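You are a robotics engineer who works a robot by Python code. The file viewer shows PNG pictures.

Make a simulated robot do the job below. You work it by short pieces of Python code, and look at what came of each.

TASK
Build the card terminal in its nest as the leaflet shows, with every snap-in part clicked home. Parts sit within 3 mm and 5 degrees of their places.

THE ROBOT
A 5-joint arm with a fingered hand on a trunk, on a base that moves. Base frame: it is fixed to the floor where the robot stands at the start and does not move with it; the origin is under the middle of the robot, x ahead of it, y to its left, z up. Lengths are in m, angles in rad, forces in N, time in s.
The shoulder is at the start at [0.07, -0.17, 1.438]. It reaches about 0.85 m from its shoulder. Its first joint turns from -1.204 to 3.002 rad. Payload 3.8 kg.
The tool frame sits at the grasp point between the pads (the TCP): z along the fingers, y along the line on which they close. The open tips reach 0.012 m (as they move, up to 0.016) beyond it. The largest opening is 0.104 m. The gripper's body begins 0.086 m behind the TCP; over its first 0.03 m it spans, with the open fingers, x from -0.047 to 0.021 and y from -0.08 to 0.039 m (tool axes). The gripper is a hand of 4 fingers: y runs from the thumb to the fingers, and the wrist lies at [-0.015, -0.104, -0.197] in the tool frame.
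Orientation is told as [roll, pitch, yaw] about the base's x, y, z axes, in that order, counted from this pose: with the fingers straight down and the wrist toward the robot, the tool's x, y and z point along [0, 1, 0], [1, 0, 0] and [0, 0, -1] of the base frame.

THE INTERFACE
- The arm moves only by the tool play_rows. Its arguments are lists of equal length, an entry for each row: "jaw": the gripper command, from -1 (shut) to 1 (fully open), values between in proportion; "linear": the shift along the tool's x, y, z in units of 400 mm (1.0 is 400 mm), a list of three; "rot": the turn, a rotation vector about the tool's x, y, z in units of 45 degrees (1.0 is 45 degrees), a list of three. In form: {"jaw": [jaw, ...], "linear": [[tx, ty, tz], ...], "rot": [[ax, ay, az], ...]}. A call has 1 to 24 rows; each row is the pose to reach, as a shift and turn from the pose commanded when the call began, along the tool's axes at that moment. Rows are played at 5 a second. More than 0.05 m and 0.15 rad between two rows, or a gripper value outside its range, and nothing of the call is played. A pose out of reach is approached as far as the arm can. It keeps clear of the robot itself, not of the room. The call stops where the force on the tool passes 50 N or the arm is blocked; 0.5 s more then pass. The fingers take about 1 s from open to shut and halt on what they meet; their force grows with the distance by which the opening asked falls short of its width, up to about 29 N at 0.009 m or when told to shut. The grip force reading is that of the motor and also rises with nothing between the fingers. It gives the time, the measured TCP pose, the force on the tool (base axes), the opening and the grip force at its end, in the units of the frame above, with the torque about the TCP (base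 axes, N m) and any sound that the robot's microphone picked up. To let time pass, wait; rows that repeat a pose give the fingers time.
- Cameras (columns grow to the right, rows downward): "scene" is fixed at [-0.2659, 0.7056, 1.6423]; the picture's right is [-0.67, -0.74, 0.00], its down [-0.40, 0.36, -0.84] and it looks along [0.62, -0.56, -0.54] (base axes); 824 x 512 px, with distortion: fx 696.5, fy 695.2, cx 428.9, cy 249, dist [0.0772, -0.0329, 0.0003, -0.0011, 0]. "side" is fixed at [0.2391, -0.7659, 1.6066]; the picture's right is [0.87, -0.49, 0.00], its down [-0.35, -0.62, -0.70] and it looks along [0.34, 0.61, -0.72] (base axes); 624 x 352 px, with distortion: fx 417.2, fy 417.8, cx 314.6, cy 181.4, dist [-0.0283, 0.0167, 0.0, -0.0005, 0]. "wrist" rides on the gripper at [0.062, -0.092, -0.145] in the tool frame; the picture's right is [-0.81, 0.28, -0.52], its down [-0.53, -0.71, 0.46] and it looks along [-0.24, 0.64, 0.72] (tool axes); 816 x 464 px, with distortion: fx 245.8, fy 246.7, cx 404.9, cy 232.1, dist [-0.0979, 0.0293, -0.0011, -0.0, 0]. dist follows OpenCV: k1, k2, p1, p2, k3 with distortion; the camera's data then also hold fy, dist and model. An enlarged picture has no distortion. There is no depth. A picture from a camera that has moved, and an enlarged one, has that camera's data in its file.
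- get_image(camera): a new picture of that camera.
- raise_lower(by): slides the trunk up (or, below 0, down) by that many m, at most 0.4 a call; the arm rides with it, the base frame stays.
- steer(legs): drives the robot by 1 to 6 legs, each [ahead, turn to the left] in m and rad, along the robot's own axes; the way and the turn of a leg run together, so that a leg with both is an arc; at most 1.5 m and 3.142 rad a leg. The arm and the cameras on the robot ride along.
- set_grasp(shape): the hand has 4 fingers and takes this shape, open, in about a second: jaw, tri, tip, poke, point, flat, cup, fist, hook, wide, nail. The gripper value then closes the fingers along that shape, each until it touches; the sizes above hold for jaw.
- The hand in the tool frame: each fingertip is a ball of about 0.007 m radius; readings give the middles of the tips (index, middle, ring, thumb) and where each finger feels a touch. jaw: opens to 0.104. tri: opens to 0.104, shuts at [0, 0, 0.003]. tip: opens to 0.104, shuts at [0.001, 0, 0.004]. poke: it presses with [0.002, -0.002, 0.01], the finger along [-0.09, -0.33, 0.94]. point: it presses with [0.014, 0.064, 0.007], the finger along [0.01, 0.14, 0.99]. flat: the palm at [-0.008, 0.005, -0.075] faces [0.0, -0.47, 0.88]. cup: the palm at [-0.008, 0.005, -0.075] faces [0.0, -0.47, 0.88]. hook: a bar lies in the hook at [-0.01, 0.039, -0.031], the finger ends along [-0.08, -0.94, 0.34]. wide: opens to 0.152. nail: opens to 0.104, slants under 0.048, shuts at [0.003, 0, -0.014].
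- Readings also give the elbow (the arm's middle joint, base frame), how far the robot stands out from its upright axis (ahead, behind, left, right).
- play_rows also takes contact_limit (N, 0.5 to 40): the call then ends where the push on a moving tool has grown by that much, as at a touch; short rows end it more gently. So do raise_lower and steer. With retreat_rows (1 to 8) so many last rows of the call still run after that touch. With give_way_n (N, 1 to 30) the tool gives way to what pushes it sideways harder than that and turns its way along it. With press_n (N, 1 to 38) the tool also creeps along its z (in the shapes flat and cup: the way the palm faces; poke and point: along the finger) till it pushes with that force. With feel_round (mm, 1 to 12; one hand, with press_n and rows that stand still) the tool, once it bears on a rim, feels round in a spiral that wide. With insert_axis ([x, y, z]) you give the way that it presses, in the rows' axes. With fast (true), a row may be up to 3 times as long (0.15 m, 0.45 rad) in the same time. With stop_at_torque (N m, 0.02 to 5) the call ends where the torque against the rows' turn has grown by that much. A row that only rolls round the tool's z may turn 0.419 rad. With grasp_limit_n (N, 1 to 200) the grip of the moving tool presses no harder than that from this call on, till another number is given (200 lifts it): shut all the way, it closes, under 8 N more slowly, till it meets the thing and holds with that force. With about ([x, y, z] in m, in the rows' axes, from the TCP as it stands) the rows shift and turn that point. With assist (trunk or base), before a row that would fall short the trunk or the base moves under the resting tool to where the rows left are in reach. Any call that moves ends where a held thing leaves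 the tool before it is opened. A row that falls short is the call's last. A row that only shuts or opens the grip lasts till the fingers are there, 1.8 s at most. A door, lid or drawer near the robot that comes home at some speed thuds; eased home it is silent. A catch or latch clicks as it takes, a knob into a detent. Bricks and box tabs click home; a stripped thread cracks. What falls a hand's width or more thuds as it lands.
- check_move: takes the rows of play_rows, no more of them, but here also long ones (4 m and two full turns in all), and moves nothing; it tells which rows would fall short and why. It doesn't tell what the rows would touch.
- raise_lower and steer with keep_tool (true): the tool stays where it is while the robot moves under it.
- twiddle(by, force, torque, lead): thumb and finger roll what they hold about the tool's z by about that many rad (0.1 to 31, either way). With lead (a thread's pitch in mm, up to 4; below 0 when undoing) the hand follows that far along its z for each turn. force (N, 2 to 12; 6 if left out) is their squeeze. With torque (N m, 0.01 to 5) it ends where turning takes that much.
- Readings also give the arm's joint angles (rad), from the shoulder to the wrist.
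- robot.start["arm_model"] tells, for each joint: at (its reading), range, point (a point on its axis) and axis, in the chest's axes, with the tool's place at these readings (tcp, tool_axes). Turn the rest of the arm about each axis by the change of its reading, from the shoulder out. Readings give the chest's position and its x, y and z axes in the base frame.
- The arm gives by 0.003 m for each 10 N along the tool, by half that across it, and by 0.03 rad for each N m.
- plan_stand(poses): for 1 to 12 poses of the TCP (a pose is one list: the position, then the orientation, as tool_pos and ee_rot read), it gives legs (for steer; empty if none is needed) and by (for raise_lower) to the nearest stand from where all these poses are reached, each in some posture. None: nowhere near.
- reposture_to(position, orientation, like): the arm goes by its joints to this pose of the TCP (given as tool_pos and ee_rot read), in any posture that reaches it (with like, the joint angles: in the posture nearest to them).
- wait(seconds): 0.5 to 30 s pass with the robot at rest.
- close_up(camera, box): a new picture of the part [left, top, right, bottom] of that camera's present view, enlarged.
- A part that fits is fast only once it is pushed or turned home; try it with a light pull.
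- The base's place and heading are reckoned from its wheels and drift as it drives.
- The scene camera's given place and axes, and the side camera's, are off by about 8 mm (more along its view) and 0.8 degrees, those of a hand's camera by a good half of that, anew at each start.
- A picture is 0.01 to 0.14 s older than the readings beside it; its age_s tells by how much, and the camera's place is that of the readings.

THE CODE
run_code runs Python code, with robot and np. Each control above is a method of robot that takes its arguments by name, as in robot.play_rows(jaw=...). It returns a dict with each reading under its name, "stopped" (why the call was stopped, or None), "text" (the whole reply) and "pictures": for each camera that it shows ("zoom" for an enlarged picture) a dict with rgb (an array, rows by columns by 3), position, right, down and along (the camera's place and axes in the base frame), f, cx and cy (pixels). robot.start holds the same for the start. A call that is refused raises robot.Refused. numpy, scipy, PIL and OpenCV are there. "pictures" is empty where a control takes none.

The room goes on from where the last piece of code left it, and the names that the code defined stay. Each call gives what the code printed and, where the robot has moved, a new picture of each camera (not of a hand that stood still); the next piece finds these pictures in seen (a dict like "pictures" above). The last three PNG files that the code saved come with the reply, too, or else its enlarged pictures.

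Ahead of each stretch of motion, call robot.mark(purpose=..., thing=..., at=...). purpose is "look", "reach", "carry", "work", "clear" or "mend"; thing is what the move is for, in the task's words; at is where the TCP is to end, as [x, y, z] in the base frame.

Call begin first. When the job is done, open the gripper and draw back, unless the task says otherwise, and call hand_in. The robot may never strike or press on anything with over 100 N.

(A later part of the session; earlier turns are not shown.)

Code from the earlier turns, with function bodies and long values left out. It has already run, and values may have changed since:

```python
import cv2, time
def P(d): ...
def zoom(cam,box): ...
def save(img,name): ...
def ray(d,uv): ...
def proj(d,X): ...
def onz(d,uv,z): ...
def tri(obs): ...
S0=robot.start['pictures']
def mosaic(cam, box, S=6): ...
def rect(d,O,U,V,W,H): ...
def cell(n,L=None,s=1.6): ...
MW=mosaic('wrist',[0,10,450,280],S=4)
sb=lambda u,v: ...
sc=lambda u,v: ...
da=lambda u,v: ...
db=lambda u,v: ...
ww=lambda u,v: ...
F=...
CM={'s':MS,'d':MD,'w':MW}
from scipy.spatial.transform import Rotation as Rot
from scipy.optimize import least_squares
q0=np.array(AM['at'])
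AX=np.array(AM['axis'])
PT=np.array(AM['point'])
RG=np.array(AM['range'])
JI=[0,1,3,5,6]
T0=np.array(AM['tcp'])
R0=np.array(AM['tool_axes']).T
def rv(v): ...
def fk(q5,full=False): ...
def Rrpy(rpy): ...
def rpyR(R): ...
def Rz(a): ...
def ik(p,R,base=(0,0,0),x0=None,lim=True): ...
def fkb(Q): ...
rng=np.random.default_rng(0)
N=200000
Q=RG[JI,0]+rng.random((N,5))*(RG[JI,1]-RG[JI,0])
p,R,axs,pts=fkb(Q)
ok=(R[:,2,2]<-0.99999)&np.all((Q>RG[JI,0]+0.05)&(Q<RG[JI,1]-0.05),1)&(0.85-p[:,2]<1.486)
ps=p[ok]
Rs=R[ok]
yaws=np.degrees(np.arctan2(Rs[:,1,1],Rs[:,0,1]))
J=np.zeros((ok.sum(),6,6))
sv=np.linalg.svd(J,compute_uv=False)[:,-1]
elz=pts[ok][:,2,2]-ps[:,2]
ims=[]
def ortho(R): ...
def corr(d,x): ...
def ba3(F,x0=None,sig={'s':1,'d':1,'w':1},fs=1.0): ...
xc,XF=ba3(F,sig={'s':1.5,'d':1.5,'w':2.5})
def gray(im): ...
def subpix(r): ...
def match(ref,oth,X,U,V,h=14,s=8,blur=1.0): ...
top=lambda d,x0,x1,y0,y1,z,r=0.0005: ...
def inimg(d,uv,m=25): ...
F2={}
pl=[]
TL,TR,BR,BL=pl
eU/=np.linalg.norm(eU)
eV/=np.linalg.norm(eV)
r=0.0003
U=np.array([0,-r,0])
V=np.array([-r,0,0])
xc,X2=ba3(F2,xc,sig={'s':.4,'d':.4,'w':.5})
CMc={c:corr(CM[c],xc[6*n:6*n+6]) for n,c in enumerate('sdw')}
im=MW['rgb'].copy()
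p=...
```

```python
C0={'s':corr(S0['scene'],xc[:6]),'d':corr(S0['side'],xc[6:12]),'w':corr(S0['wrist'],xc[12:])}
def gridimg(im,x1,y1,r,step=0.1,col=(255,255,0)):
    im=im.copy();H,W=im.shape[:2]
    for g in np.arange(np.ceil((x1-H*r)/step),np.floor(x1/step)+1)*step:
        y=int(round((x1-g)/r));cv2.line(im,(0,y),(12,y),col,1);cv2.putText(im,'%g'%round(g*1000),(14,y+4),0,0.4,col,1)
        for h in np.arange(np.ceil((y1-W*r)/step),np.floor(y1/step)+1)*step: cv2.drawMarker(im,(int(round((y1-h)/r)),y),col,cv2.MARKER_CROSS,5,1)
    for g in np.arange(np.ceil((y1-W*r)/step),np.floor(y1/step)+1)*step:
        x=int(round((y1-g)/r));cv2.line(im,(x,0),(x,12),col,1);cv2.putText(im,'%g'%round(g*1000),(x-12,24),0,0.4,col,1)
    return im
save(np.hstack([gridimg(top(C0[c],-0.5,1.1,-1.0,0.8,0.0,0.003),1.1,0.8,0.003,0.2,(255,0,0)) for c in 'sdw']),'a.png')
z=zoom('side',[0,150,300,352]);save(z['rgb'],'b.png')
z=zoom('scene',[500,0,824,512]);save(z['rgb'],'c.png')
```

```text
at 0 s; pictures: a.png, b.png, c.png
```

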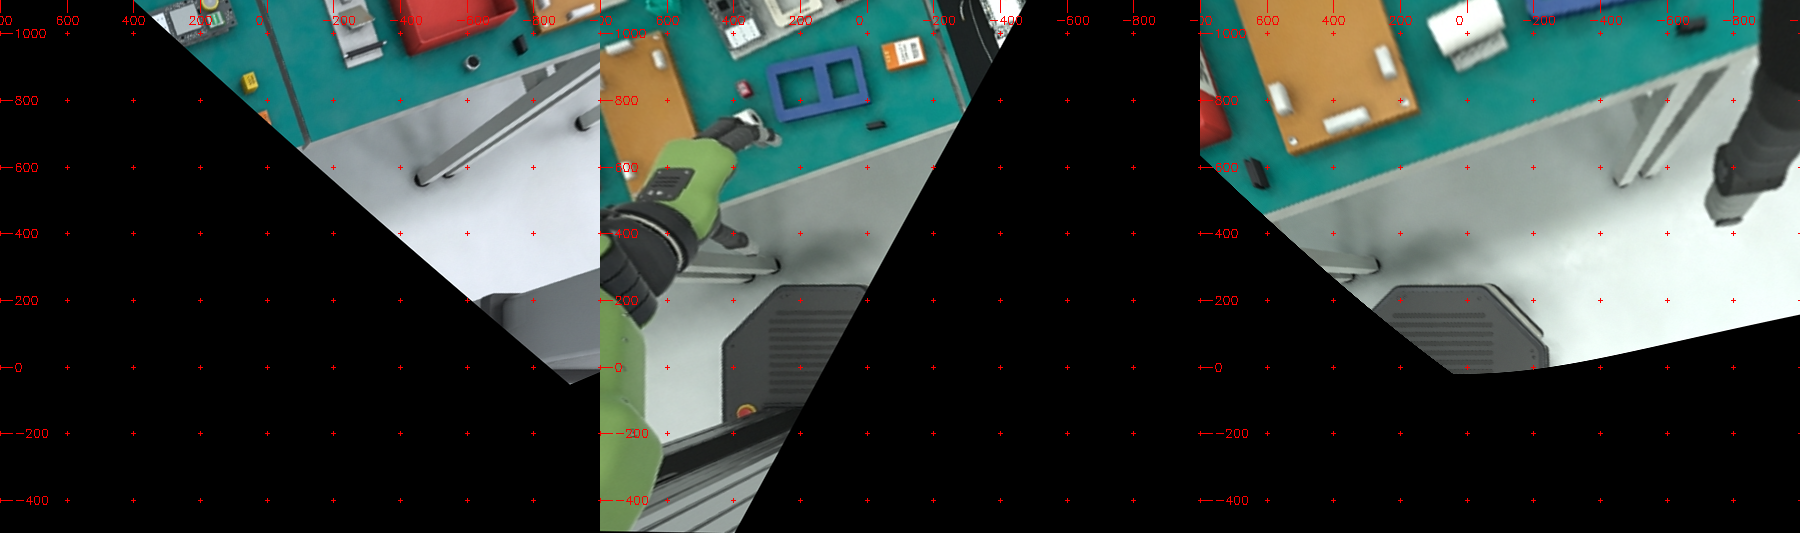

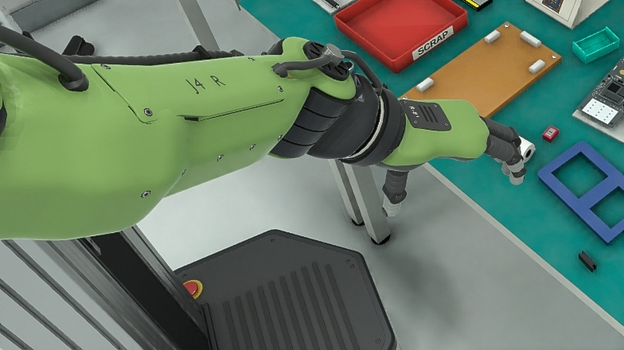

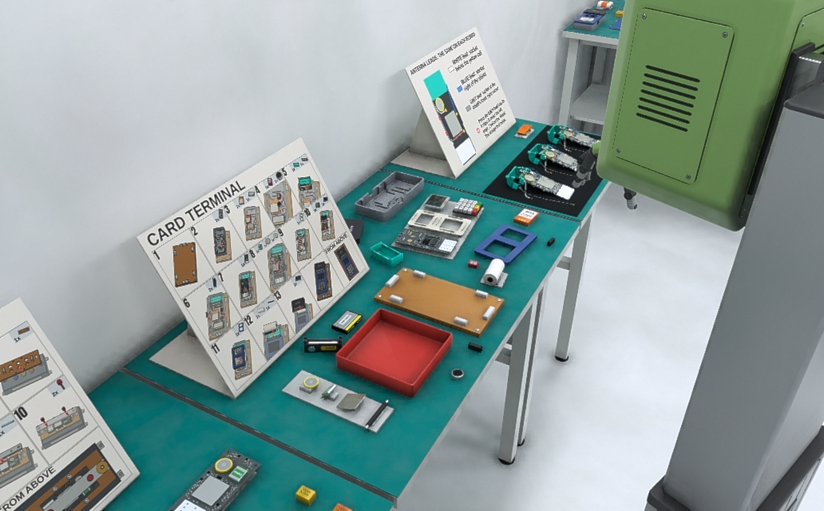

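```python
def matchT(ref,oth,X,r=0.0006,h=30,s=10):
    U=np.array([0,-r,0]);V=np.array([-r,0,0]);X=np.array(X)
    A=rect(ref,X-h*U-h*V,U,V,2*h+1,2*h+1);B=rect(oth,X-(h+s)*(U+V),U,V,2*(h+s)+1,2*(h+s)+1)
    out=[]
    for im in (A,B):
        g=im.astype(np.float32)
        if (g[...,0]>0.5*g[...,1]).any() or g[...,1].std()>6: return None,0
        g=g[...,1]+g[...,2];out.append(cv2.GaussianBlur(g,(0,0),2)-cv2.GaussianBlur(g,(0,0),8))
    p,m=subpix(cv2.matchTemplate(out[1],out[0][8:-8,8:-8],cv2.TM_CCOEFF_NORMED)[8:-8,8:-8])
    if p is None: return None,0
    return proj(oth,X+(p[0]-s)*U+(p[1]-s)*V)[0],m
pts=[]
for x in np.arange(0.25,0.95,0.015):
    for y in np.arange(-0.55,0.45,0.015):
        X=np.array([x,y,0.818])
        if inimg(CMc['d'],proj(CMc['d'],X)[0],60) and inimg(CMc['s'],proj(CMc['s'],X)[0],60):
            uv,m=matchT(CMc['d'],CMc['s'],X)
            if m>0.7:
                Y,e=tri([(CMc['d'],proj(CMc['d'],X)[0]),(CMc['s'],uv)])
                if e[0]<0.0004:pts.append(Y)
pts=np.array(pts);print(len(pts),pts.min(0),pts.max(0))
f=least_squares(lambda a:a[0]+a[1]*(pts[:,0]-0.5)+a[2]*pts[:,1]-pts[:,2],[0.82,0,0],loss='cauchy',f_scale=0.0003);print(f.x,np.median(np.abs(f.fun)))
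for k in ['scrFR','scrFL','scrNR','scrNL','bl1','bl2','bl3','bl4','bl5','bl6','gold','batc','chip']:
    X,e=tri([(CMc[c],uv) for c,uv in F[k].items()]);print(k,X,np.round(e,4),round(X[2]-(f.x[0]+f.x[1]*(X[0]-0.5)+f.x[2]*X[1]),4))
plane=f.x
```

```text
21 [ 0.2948 -0.4449  0.8179] [0.759  0.3324 0.8201]
[0.8192 0.0035 0.0031] 6.661532134233372e-05
scrFR [ 0.6031 -0.0893  0.8301] [0.0001 0.0002 0.0002] 0.0108
scrFL [0.5697 0.0074 0.83  ] [0.0003 0.0002 0.0005] 0.0105
scrNR [ 0.4074 -0.1566  0.8298] [0.0003 0.0003] 0.0114
scrNL [ 0.3744 -0.0598  0.8294] [0.0003 0.0003 0.0006] 0.0109
bl1 [ 0.5495 -0.2647  0.8294] [0.0005 0.0009 0.0012] 0.0108
bl2 [ 0.5598 -0.3163  0.8288] [0.0003 0.0008 0.0011] 0.0103
bl3 [ 0.5085 -0.3265  0.8283] [0.0017 0.0013 0.0027] 0.0101
bl4 [ 0.4972 -0.275   0.8296] [0.0003 0.0004 0.0006] 0.0113
bl5 [ 0.5723 -0.3733  0.8278] [0.0009 0.0009 0.0017] 0.0096
bl6 [ 0.5214 -0.3838  0.8288] [0.001  0.001  0.0019] 0.0107
gold [ 0.6755 -0.1693  0.8324] [0.0003 0.0005 0.0007] 0.0131
batc [ 0.5752 -0.4248  0.8287] [0.0002 0.0002] 0.0105
chip [0.5573 0.1008 0.8275] [0.0011 0.0007 0.0017] 0.0078
at 0 s; pictures: none, as the robot has not moved
```

```python
n=np.array([-plane[1],-plane[2],1]);n/=np.linalg.norm(n)
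RL=rv(np.cross(n,[0,0,1]));cw=CMc['w']['position']
lev=lambda X:(np.array(X)-cw)@RL.T+cw
scr=lev(np.array([tri([(CMc[c],uv) for c,uv in F[k].items()])[0] for k in ['scrFR','scrFL','scrNR','scrNL']]))
ax=scr[0]+scr[1]-scr[2]-scr[3];th0=np.arctan2(ax[1],ax[0]);O0=np.r_[scr.mean(0)[:2],np.median(lev(pts)[:,2])];print(np.degrees(th0),O0)
def xf(d,R,t):
    o=dict(d);o['position']=R@np.array(d['position'])+t
    for k in('right','down','along'):o[k]=R@np.array(d[k])
    return o
RT=Rz(-th0)@RL;tT=Rz(-th0)@(cw-RL@cw-O0)
M={c:xf(CMc[c],RT,tT) for c in 'sdw'}
XT={k:RT@v+tT for k,v in X2.items()}
print((scr-O0)@Rz(-th0).T)
def tvimg(d,c,size,z,r):
    x1=c[0]+size[0]/2;y1=c[1]+size[1]/2
    return rect(d,[x1,y1,z],[0,-r,0],[-r,0,0],int(size[1]/r),int(size[0]/r)),x1,y1
def tv(ds,c,size,z,r=0.0002,step=0.01,name='a.png',gain=1,vert=False,polys=None):
    ims=[]
    for d in ds:
        d=M[d] if isinstance(d,str) else d
        im,x1,y1=tvimg(d,c,size,z,r)
        if gain!=1: im=(255*(im/255.)**(1/gain)).astype(np.uint8)
        if polys is not None:
            for pl in polys:
                X=onz(d,proj(d,pl),z);uv=np.c_[(y1-X[:,1])/r,(x1-X[:,0])/r]
                cv2.polylines(im,[np.round(uv*16).astype(np.int32)],False,(255,0,255),1,cv2.LINE_AA,4)
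        ims.append(gridimg(im,x1,y1,r,step))
    im=(np.vstack if vert else np.hstack)(ims)
    if name: save(im,name)
    return im
tv('s',(0.1,0),(0.52,0.95),0.01,0.0006,0.05,'a.png');tv('d',(0.1,0),(0.52,0.95),0.01,0.0006,0.05,'b.png')
```

```text
18.980643455241996 [ 0.4875 -0.0756  0.8174]
[[ 0.1034 -0.0512  0.0108]
 [ 0.1033  0.0512  0.0105]
 [-0.1035 -0.0511  0.0114]
 [-0.1032  0.0511  0.0108]]
at 0 s; pictures: a.png, b.png
```

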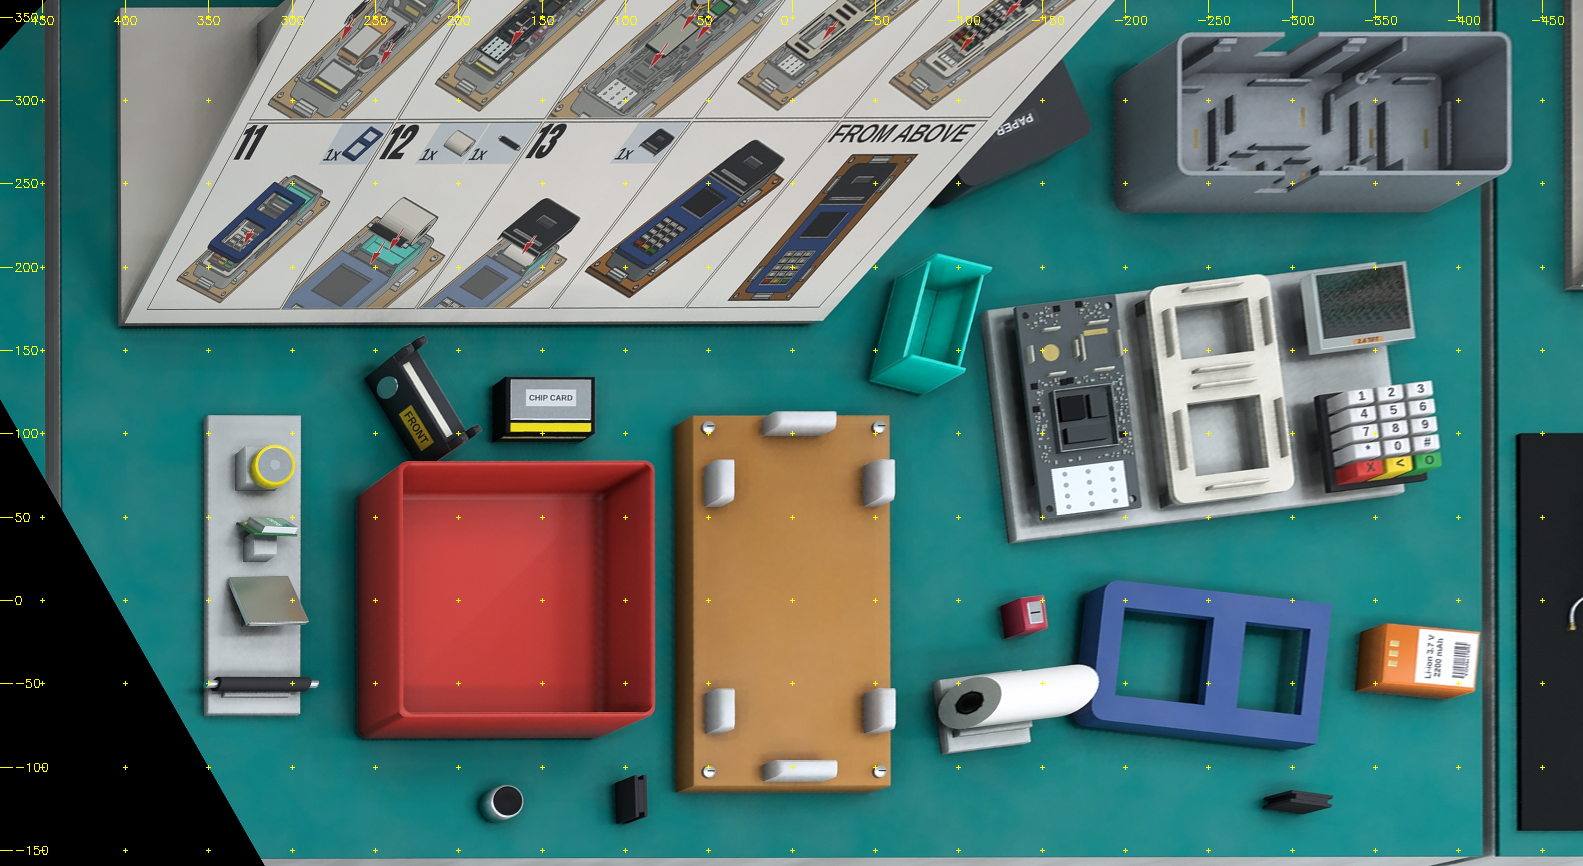

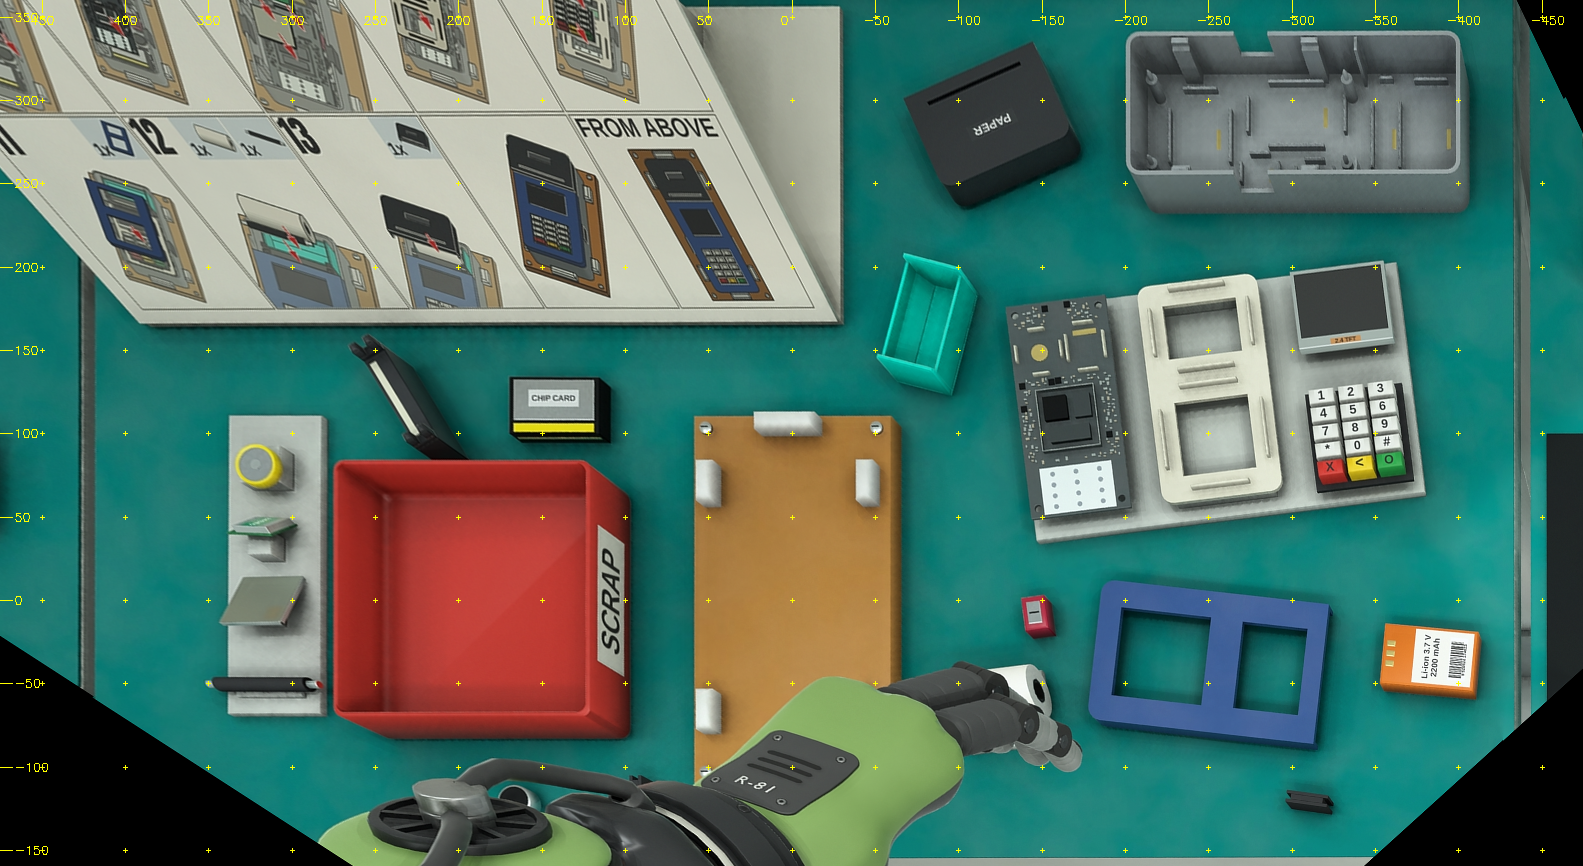

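```python
tv('d',(0.278,-0.315),(0.13,0.23),0.003,0.00015,0.01,'a.png',gain=1.3);tv('s',(0.278,-0.325),(0.13,0.25),0.003,0.00015,0.01,'b.png',gain=1.3)
print(M['s']['position'],M['d']['position'],M['w']['position'])
```

```text
[-0.4575  0.985   0.8285] [-0.456  -0.5692  0.7905] [-0.2943 -0.1299  0.3475]
at 0 s; pictures: a.png, b.png
```

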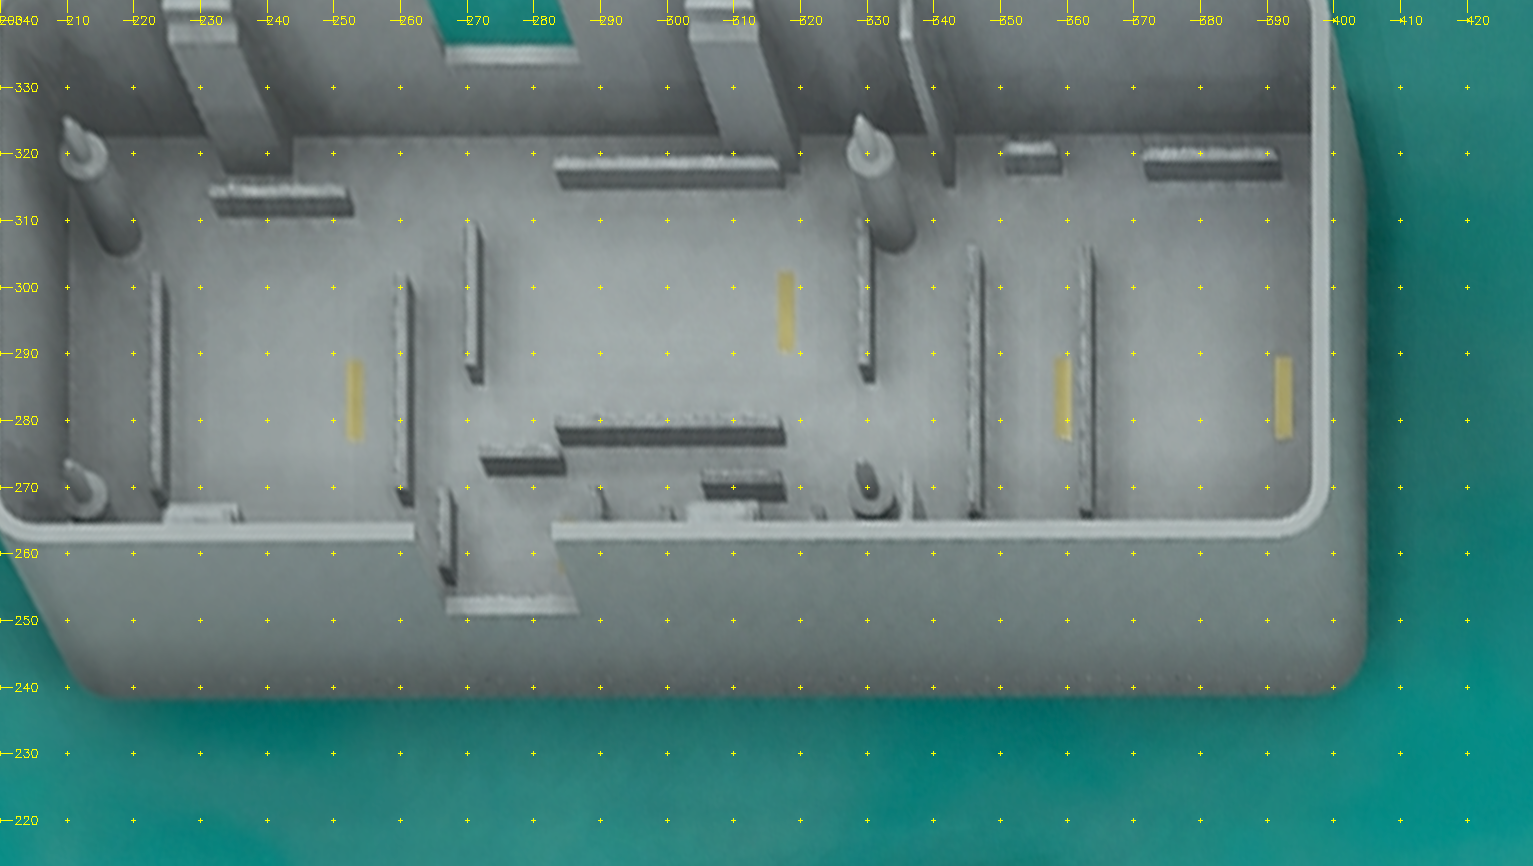

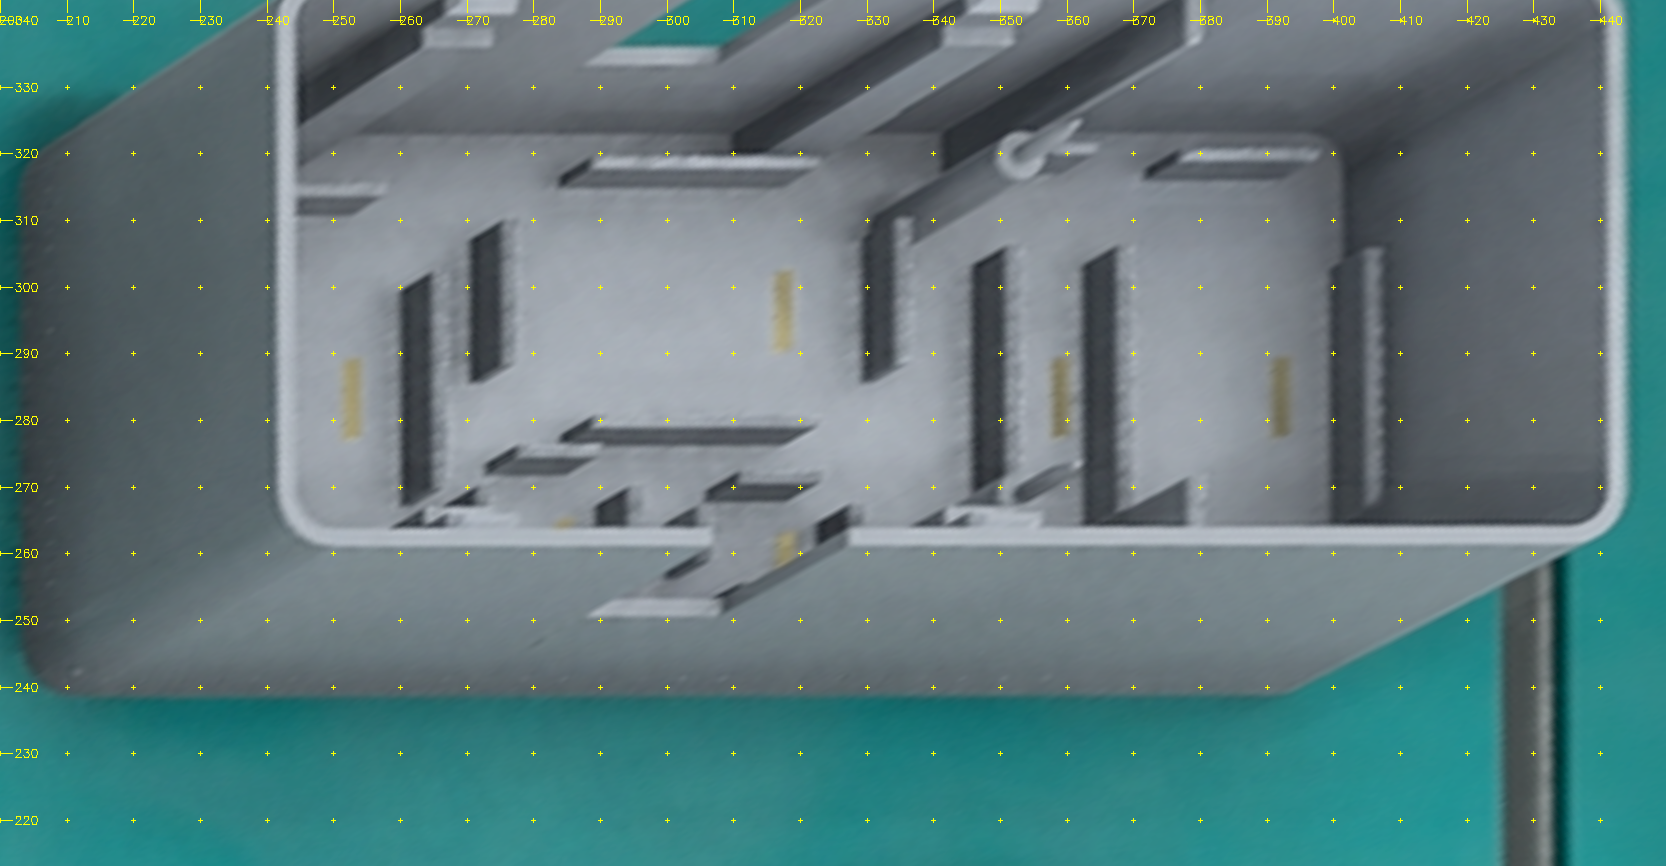

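```python
def t2(z,a,b,ca='d',cb='s'):
    A=M[ca] if isinstance(ca,str) else ca;B=M[cb] if isinstance(cb,str) else cb
    X,e=tri([(A,proj(A,[a[0]/1e3,a[1]/1e3,z/1e3])[0]),(B,proj(B,[b[0]/1e3,b[1]/1e3,z/1e3])[0])]);return (X*1e3).round(1),round(e[0]*1e3,2)
def up(c,z0,a,z):
    A=M[c] if isinstance(c,str) else c
    return (onz(A,proj(A,[a[0]/1e3,a[1]/1e3,z0/1e3]),z/1e3)[0]*1e3).round(1)
for k,a,b in [('rimR',(300,-399.3),(299.6,-444.2)),('postFR',(320,-330.5),(319.8,-353)),('tip',(325.5,-329),(325,-362)),('ledge',(338,-308.3),(337.5,-346.8)),('notch',(252.3,-277),(252,-298.3)),('rib',(318.7,-300),(318.5,-306)),('gold',(283.3,-392.5),(283.4,-392.2)),('gold',(296.3,-317.9),(296.3,-317.5)),('fin',(338,-336),(337.5,-379))]:
    print(k,t2(3,a,b))
print(up('s',3,(300,-241.7),26.6),up('s',3,(300,-244.5),26.6),up('d',3,(262,-330),26.6),up('d',3,(264.7,-330),26.6),up('d',3,(300,-396.8),26.6))
for a in[(319.7,-212.5),(269,-330.5),(269,-212.5)]:print(up('d',3,a,14.8))
tv('ds',(0.112,-0.205),(0.16,0.17),0.013,0.00018,0.01,'a.png',gain=1.3)
tv('ds',(0.13,-0.335),(0.16,0.10),0.014,0.00016,0.01,'b.png',gain=1.3)
tv('ds',(0.015,0.315),(0.18,0.08),0.012,0.00016,0.01,'c.png',gain=1.2)
```

```text
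rimR (array([ 278.3, -404.2,   25.9]), 0.21)
postFR (array([ 308.7, -334. ,   14.6]), 0.11)
tip (array([ 308.8, -334.2,   20. ]), 0.09)
ledge (array([ 318.3, -314.8,   22.7]), 0.14)
notch (array([ 242.4, -281.1,   14. ]), 0.05)
rib (array([ 315.6, -301.1,    6.2]), 0.02)
gold (array([ 283.5, -392.5,    2.8]), 0.03)
gold (array([ 296.5, -317.8,    2.8]), 0.0)
fin (array([ 316.1, -342.5,   25. ]), 0.18)
[ 278.3 -206.6   26.6] [ 278.3 -209.4   26.6] [ 240.5 -337.2   26.6] [ 243.1 -337.2   26.6] [ 277.3 -402.    26.6]
[ 308.1 -217.8   14.8]
[ 258.1 -334.1   14.8]
[ 258.1 -217.8   14.8]
at 0 s; pictures: a.png, b.png, c.png
```

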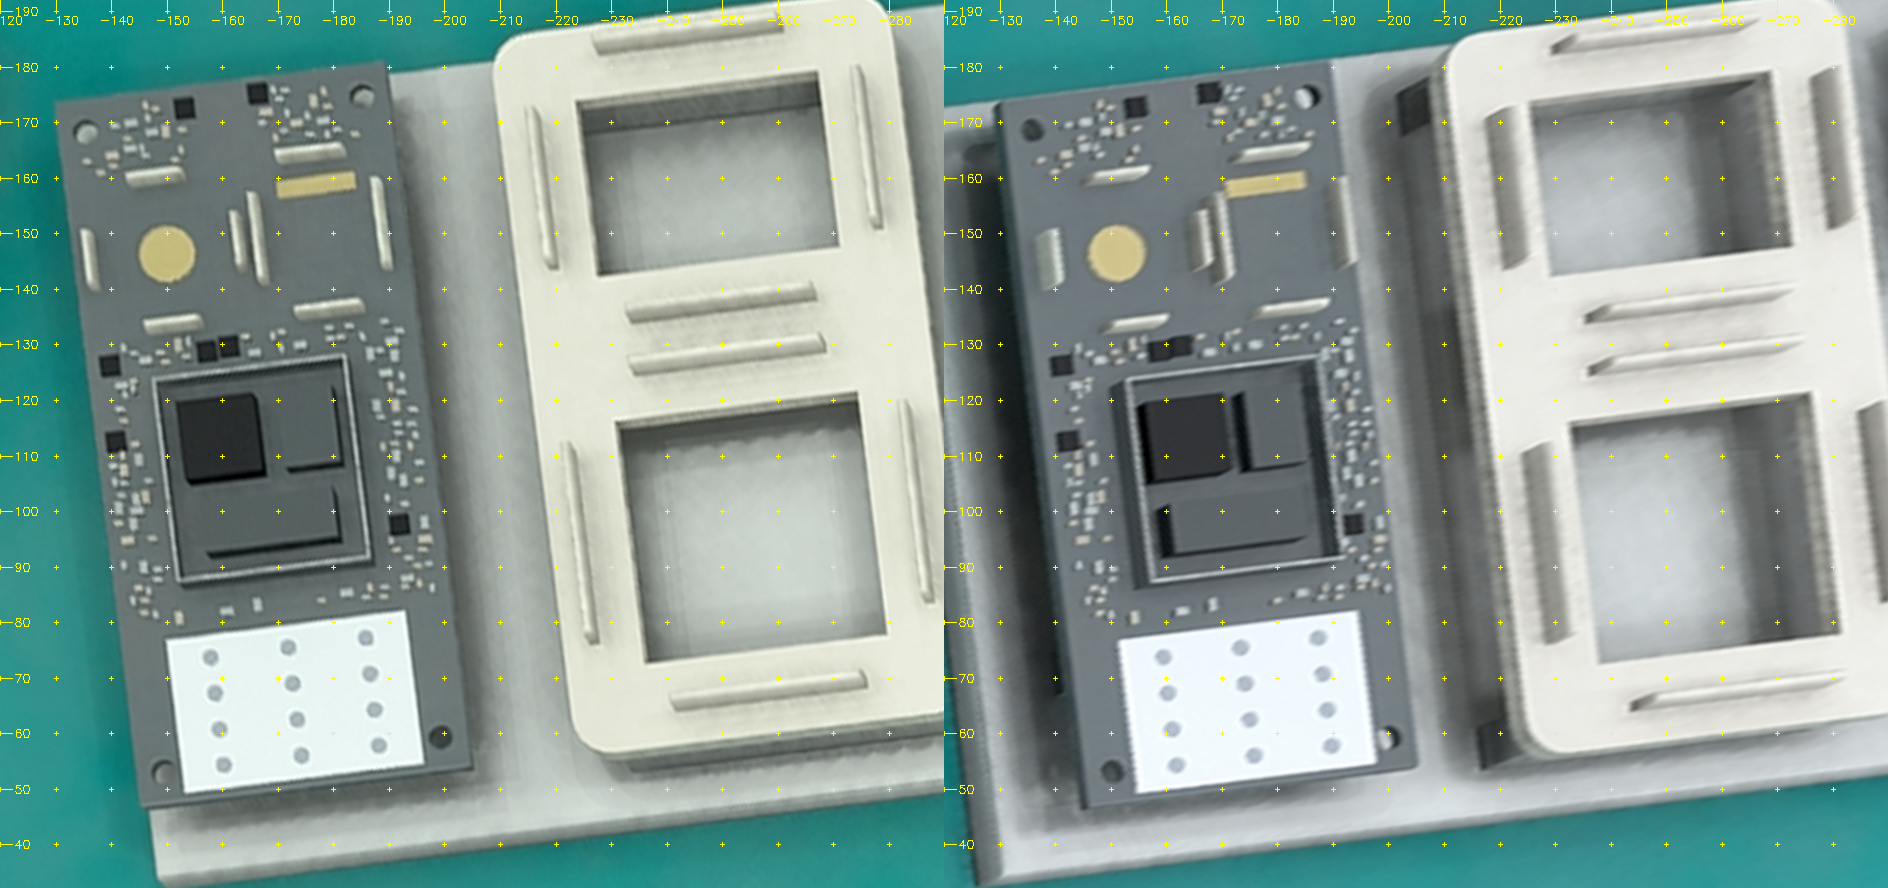

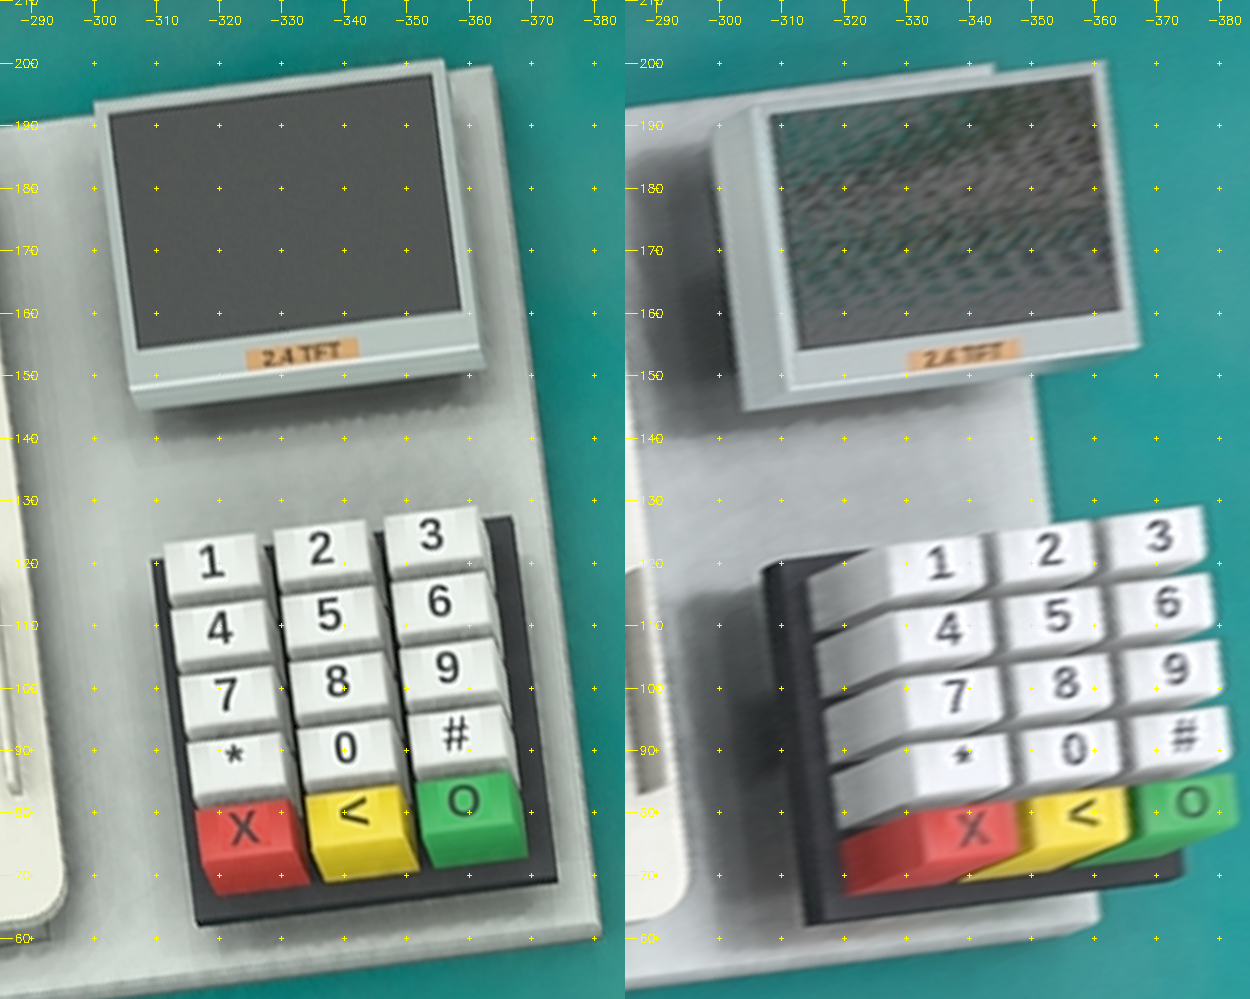

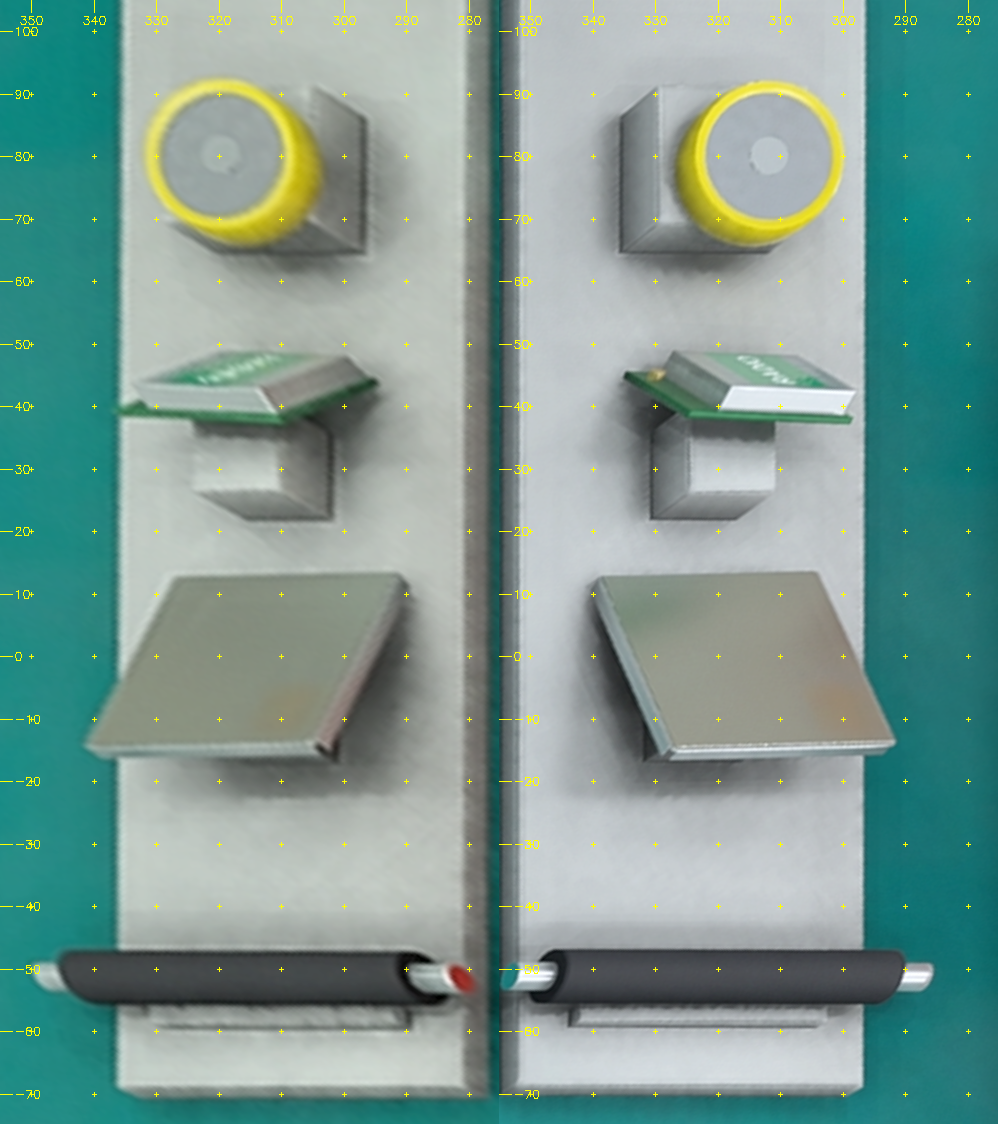

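```python
a=tv('ds',(0.118,0.185),(0.09,0.17),0.008,0.0002,0.01,None,gain=1.8)
b=tv('ds',(0.165,-0.083),(0.10,0.085),0.015,0.0002,0.01,None,gain=1.0)
c=tv('ds',(-0.037,-0.38),(0.10,0.085),0.0105,0.0002,0.01,None,gain=1.0)
save(np.vstack([a,np.hstack([b,c])]),'a.png')
a=tv('dsw',(-0.04,-0.135),(0.11,0.11),0.010,0.0002,0.01,None,gain=1.0)
b=np.hstack([tv('sw',(-0.12,0.135),(0.05,0.11),0.010,0.0002,0.01,None,gain=1.8),tv('ds',(-0.12,-0.307),(0.05,0.055),0.010,0.0002,0.01,None,gain=1.8)])
W=min(a.shape[1],b.shape[1]);save(np.vstack([a[:,:W],b[:,:W]]),'b.png')
```

```text
at 0 s; pictures: a.png, b.png
```

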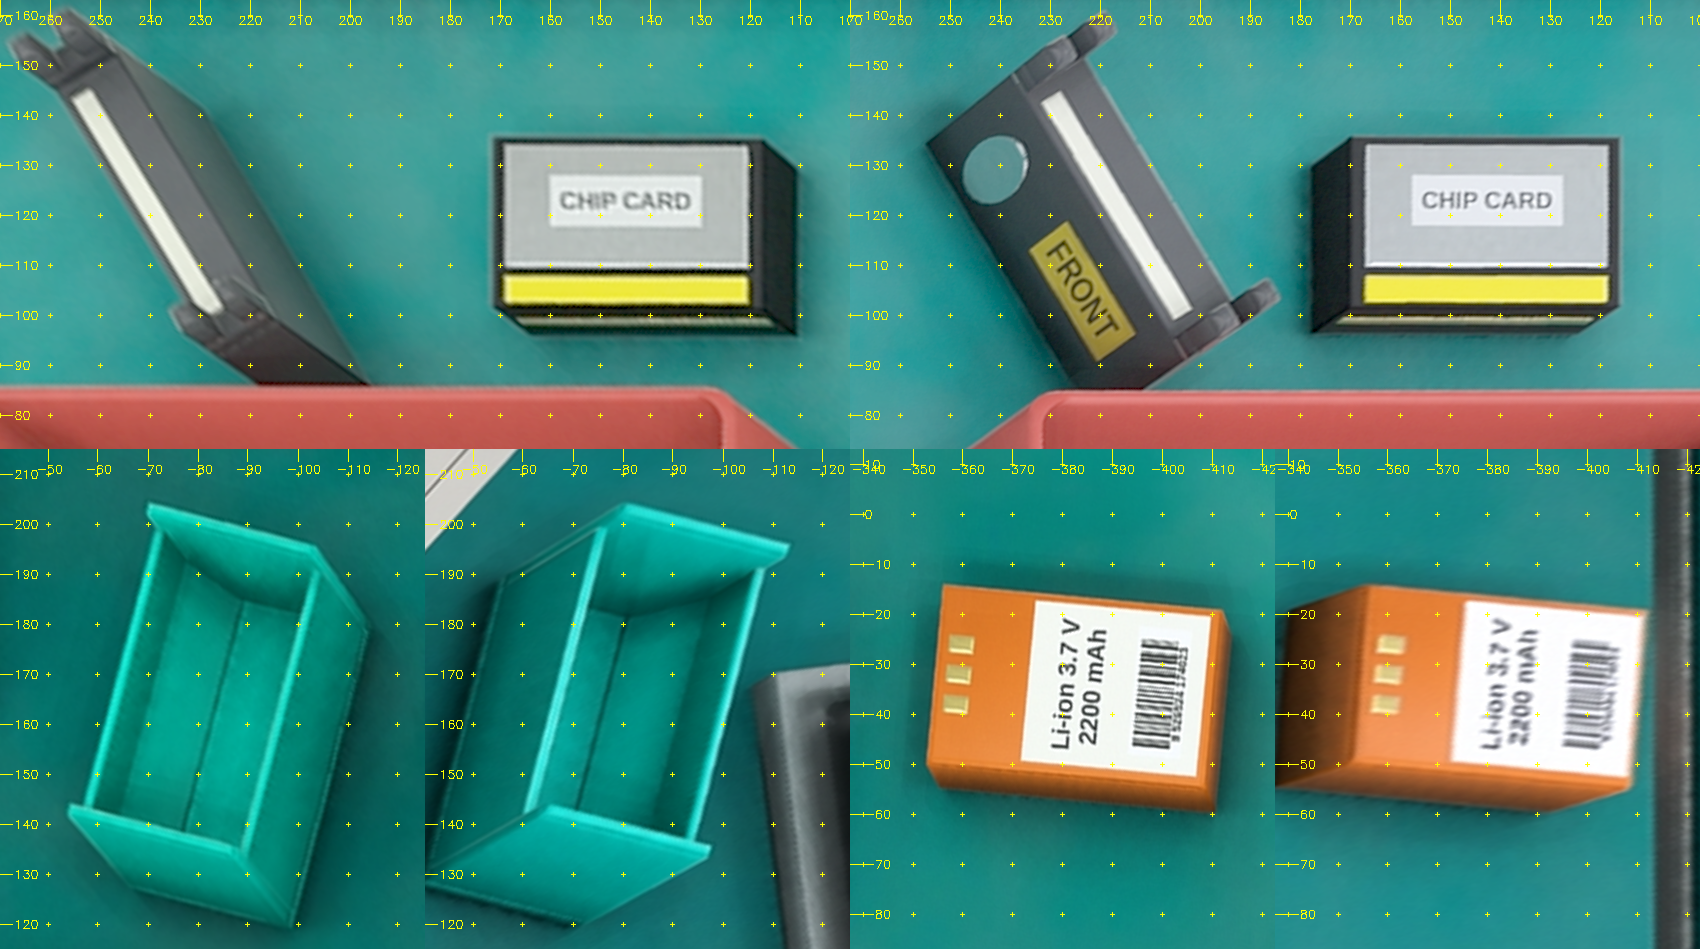

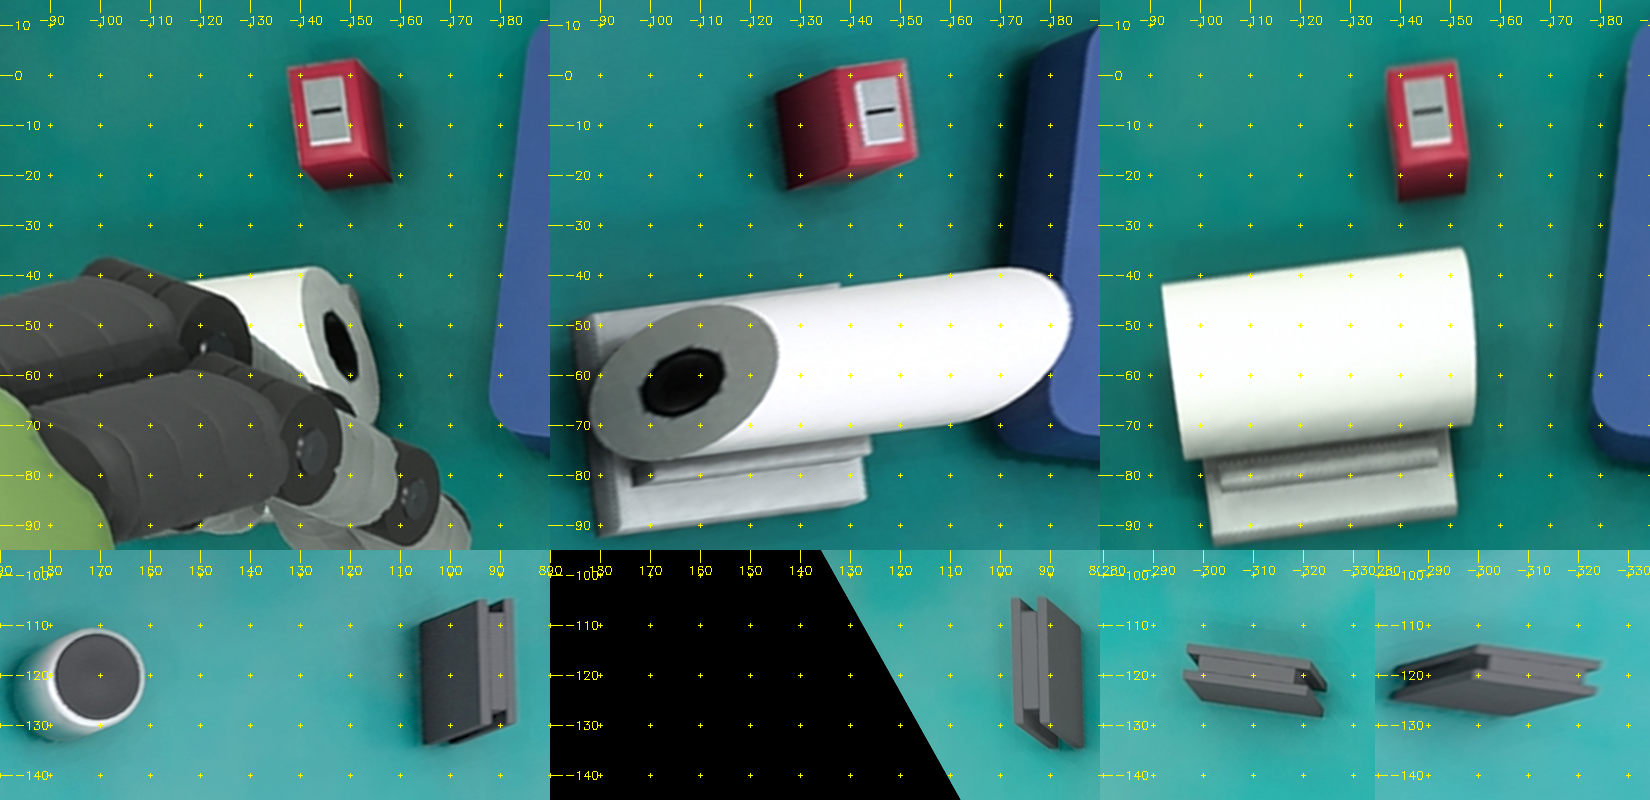

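```python
for dz in [0.02,0.04,0.06,0.1,0.2,-0.03,-0.06]:
    r=robot.check_move(jaw=[1],linear=[[0,0,dz/0.4]],rot=[[0,0,0]]);print(dz,r['text'])
print(r.keys())
for uv in [(630,178),(785,232),(660,2)]:
    o,v=ray(C0['s'],uv);print([ (o+v[0]*(y-o[1])/v[0,1]).round(3) for y in (0.1,0.15,0.2)])
for a,b in [((0,0),(0,0))]: pass
print(robot.plan_stand(poses=[[0.85,-0.27,0.85,0,0,0.33]]))
```

```text
0.02 would fall short: row 1 (row 1: the arm can't take that pose from this posture; short by 0.019 m and 0.0 rad; no clear posture reaches the last pose from here; with assist the robot looks for a place from which the rows are in reach)
fingertips at the last pose, as now bent (base frame): [[0.404, -0.349, 0.997], [0.405, -0.366, 0.996], [0.405, -0.383, 1.0], [0.287, -0.355, 0.998]]
0.04 would fall short: row 1 (row 1: the arm can't take that pose from this posture; short by 0.039 m and 0.0 rad; no clear posture reaches the last pose from here; it does with the base -0.2 m ahead and 0.0 to the left and the trunk moved by -0.15; it does with the tool turned by [0.192, -0.192, 0.0] rad about the base axes; with assist the robot looks for a place from which the rows are in reach)
fingertips at the last pose, as now bent (base frame): [[0.404, -0.349, 0.977], [0.405, -0.366, 0.976], [0.405, -0.383, 0.98], [0.287, -0.355, 0.978]]
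0.06 would fall short: row 1 (row 1: the arm can't take that pose from this posture; short by 0.059 m and 0.0 rad; no clear posture reaches the last pose from here; with assist the robot looks for a place from which the rows are in reach)
fingertips at the last pose, as now bent (base frame): [[0.404, -0.349, 0.957], [0.405, -0.366, 0.956], [0.405, -0.383, 0.96], [0.287, -0.355, 0.958]]
0.1 would fall short: row 1 (row 1: the arm can't take that pose from this posture; short by 0.099 m and 0.0 rad; the last pose is in reach with the trunk moved by -0.1 m; with assist the robot looks for a place from which the rows are in reach)
fingertips at the last pose, as now bent (base frame): [[0.404, -0.349, 0.917], [0.405, -0.366, 0.916], [0.405, -0.383, 0.92], [0.287, -0.355, 0.918]]
0.2 would fall short: row 1 (row 1: the arm can't take that pose from this posture; short by 0.199 m and 0.0 rad; the last pose is in reach with the trunk moved by -0.2 m; with assist the robot looks for a place from which the rows are in reach)
fingertips at the last pose, as now bent (base frame): [[0.404, -0.349, 0.817], [0.405, -0.366, 0.816], [0.405, -0.383, 0.82], [0.287, -0.355, 0.818]]
-0.03 would fall short: row 1 (row 1: the arm can't take that pose from this posture; short by 0.03 m and 0.0 rad; no clear posture reaches the last pose from here; with assist the robot looks for a place from which the rows are in reach)
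fingertips at the last pose, as now bent (base frame): [[0.404, -0.349, 1.047], [0.405, -0.366, 1.046], [0.405, -0.383, 1.05], [0.287, -0.355, 1.048]]
-0.06 would fall short: row 1 (row 1: the arm can't take that pose from this posture; short by 0.06 m and 0.0 rad; no clear posture reaches the last pose from here; it does with the tool turned by [-0.524, 0.0, 0.0] rad about the base axes; with assist the robot looks for a place from which the rows are in reach)
fingertips at the last pose, as now bent (base frame): [[0.404, -0.349, 1.077], [0.405, -0.366, 1.076], [0.405, -0.383, 1.08], [0.287, -0.355, 1.078]]
dict_keys(['stopped', 'text', 'would fall short', 'fingertips at the last pose, as now bent (base frame)', 'pictures'])
[array([0.092, 0.1  , 1.302]), array([0.062, 0.15 , 1.331]), array([0.032, 0.2  , 1.359])]
[array([-0.072,  0.1  ,  1.309]), array([-0.088,  0.15 ,  1.337]), array([-0.104,  0.2  ,  1.365])]
[array([0.094, 0.1  , 1.483]), array([0.064, 0.15 , 1.496]), array([0.034, 0.2  , 1.51 ])]
{'stopped': None, 'text': 'legs: [[0.0, -0.785], [0.3182, 0.0], [0.0, 0.785]]\nby: -0.2', 'legs': [[0.0, -0.785], [0.3182, 0.0], [0.0, 0.785]], 'by': -0.2, 'pictures': {}}
at 0 s; pictures: scene, wrist, side
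```

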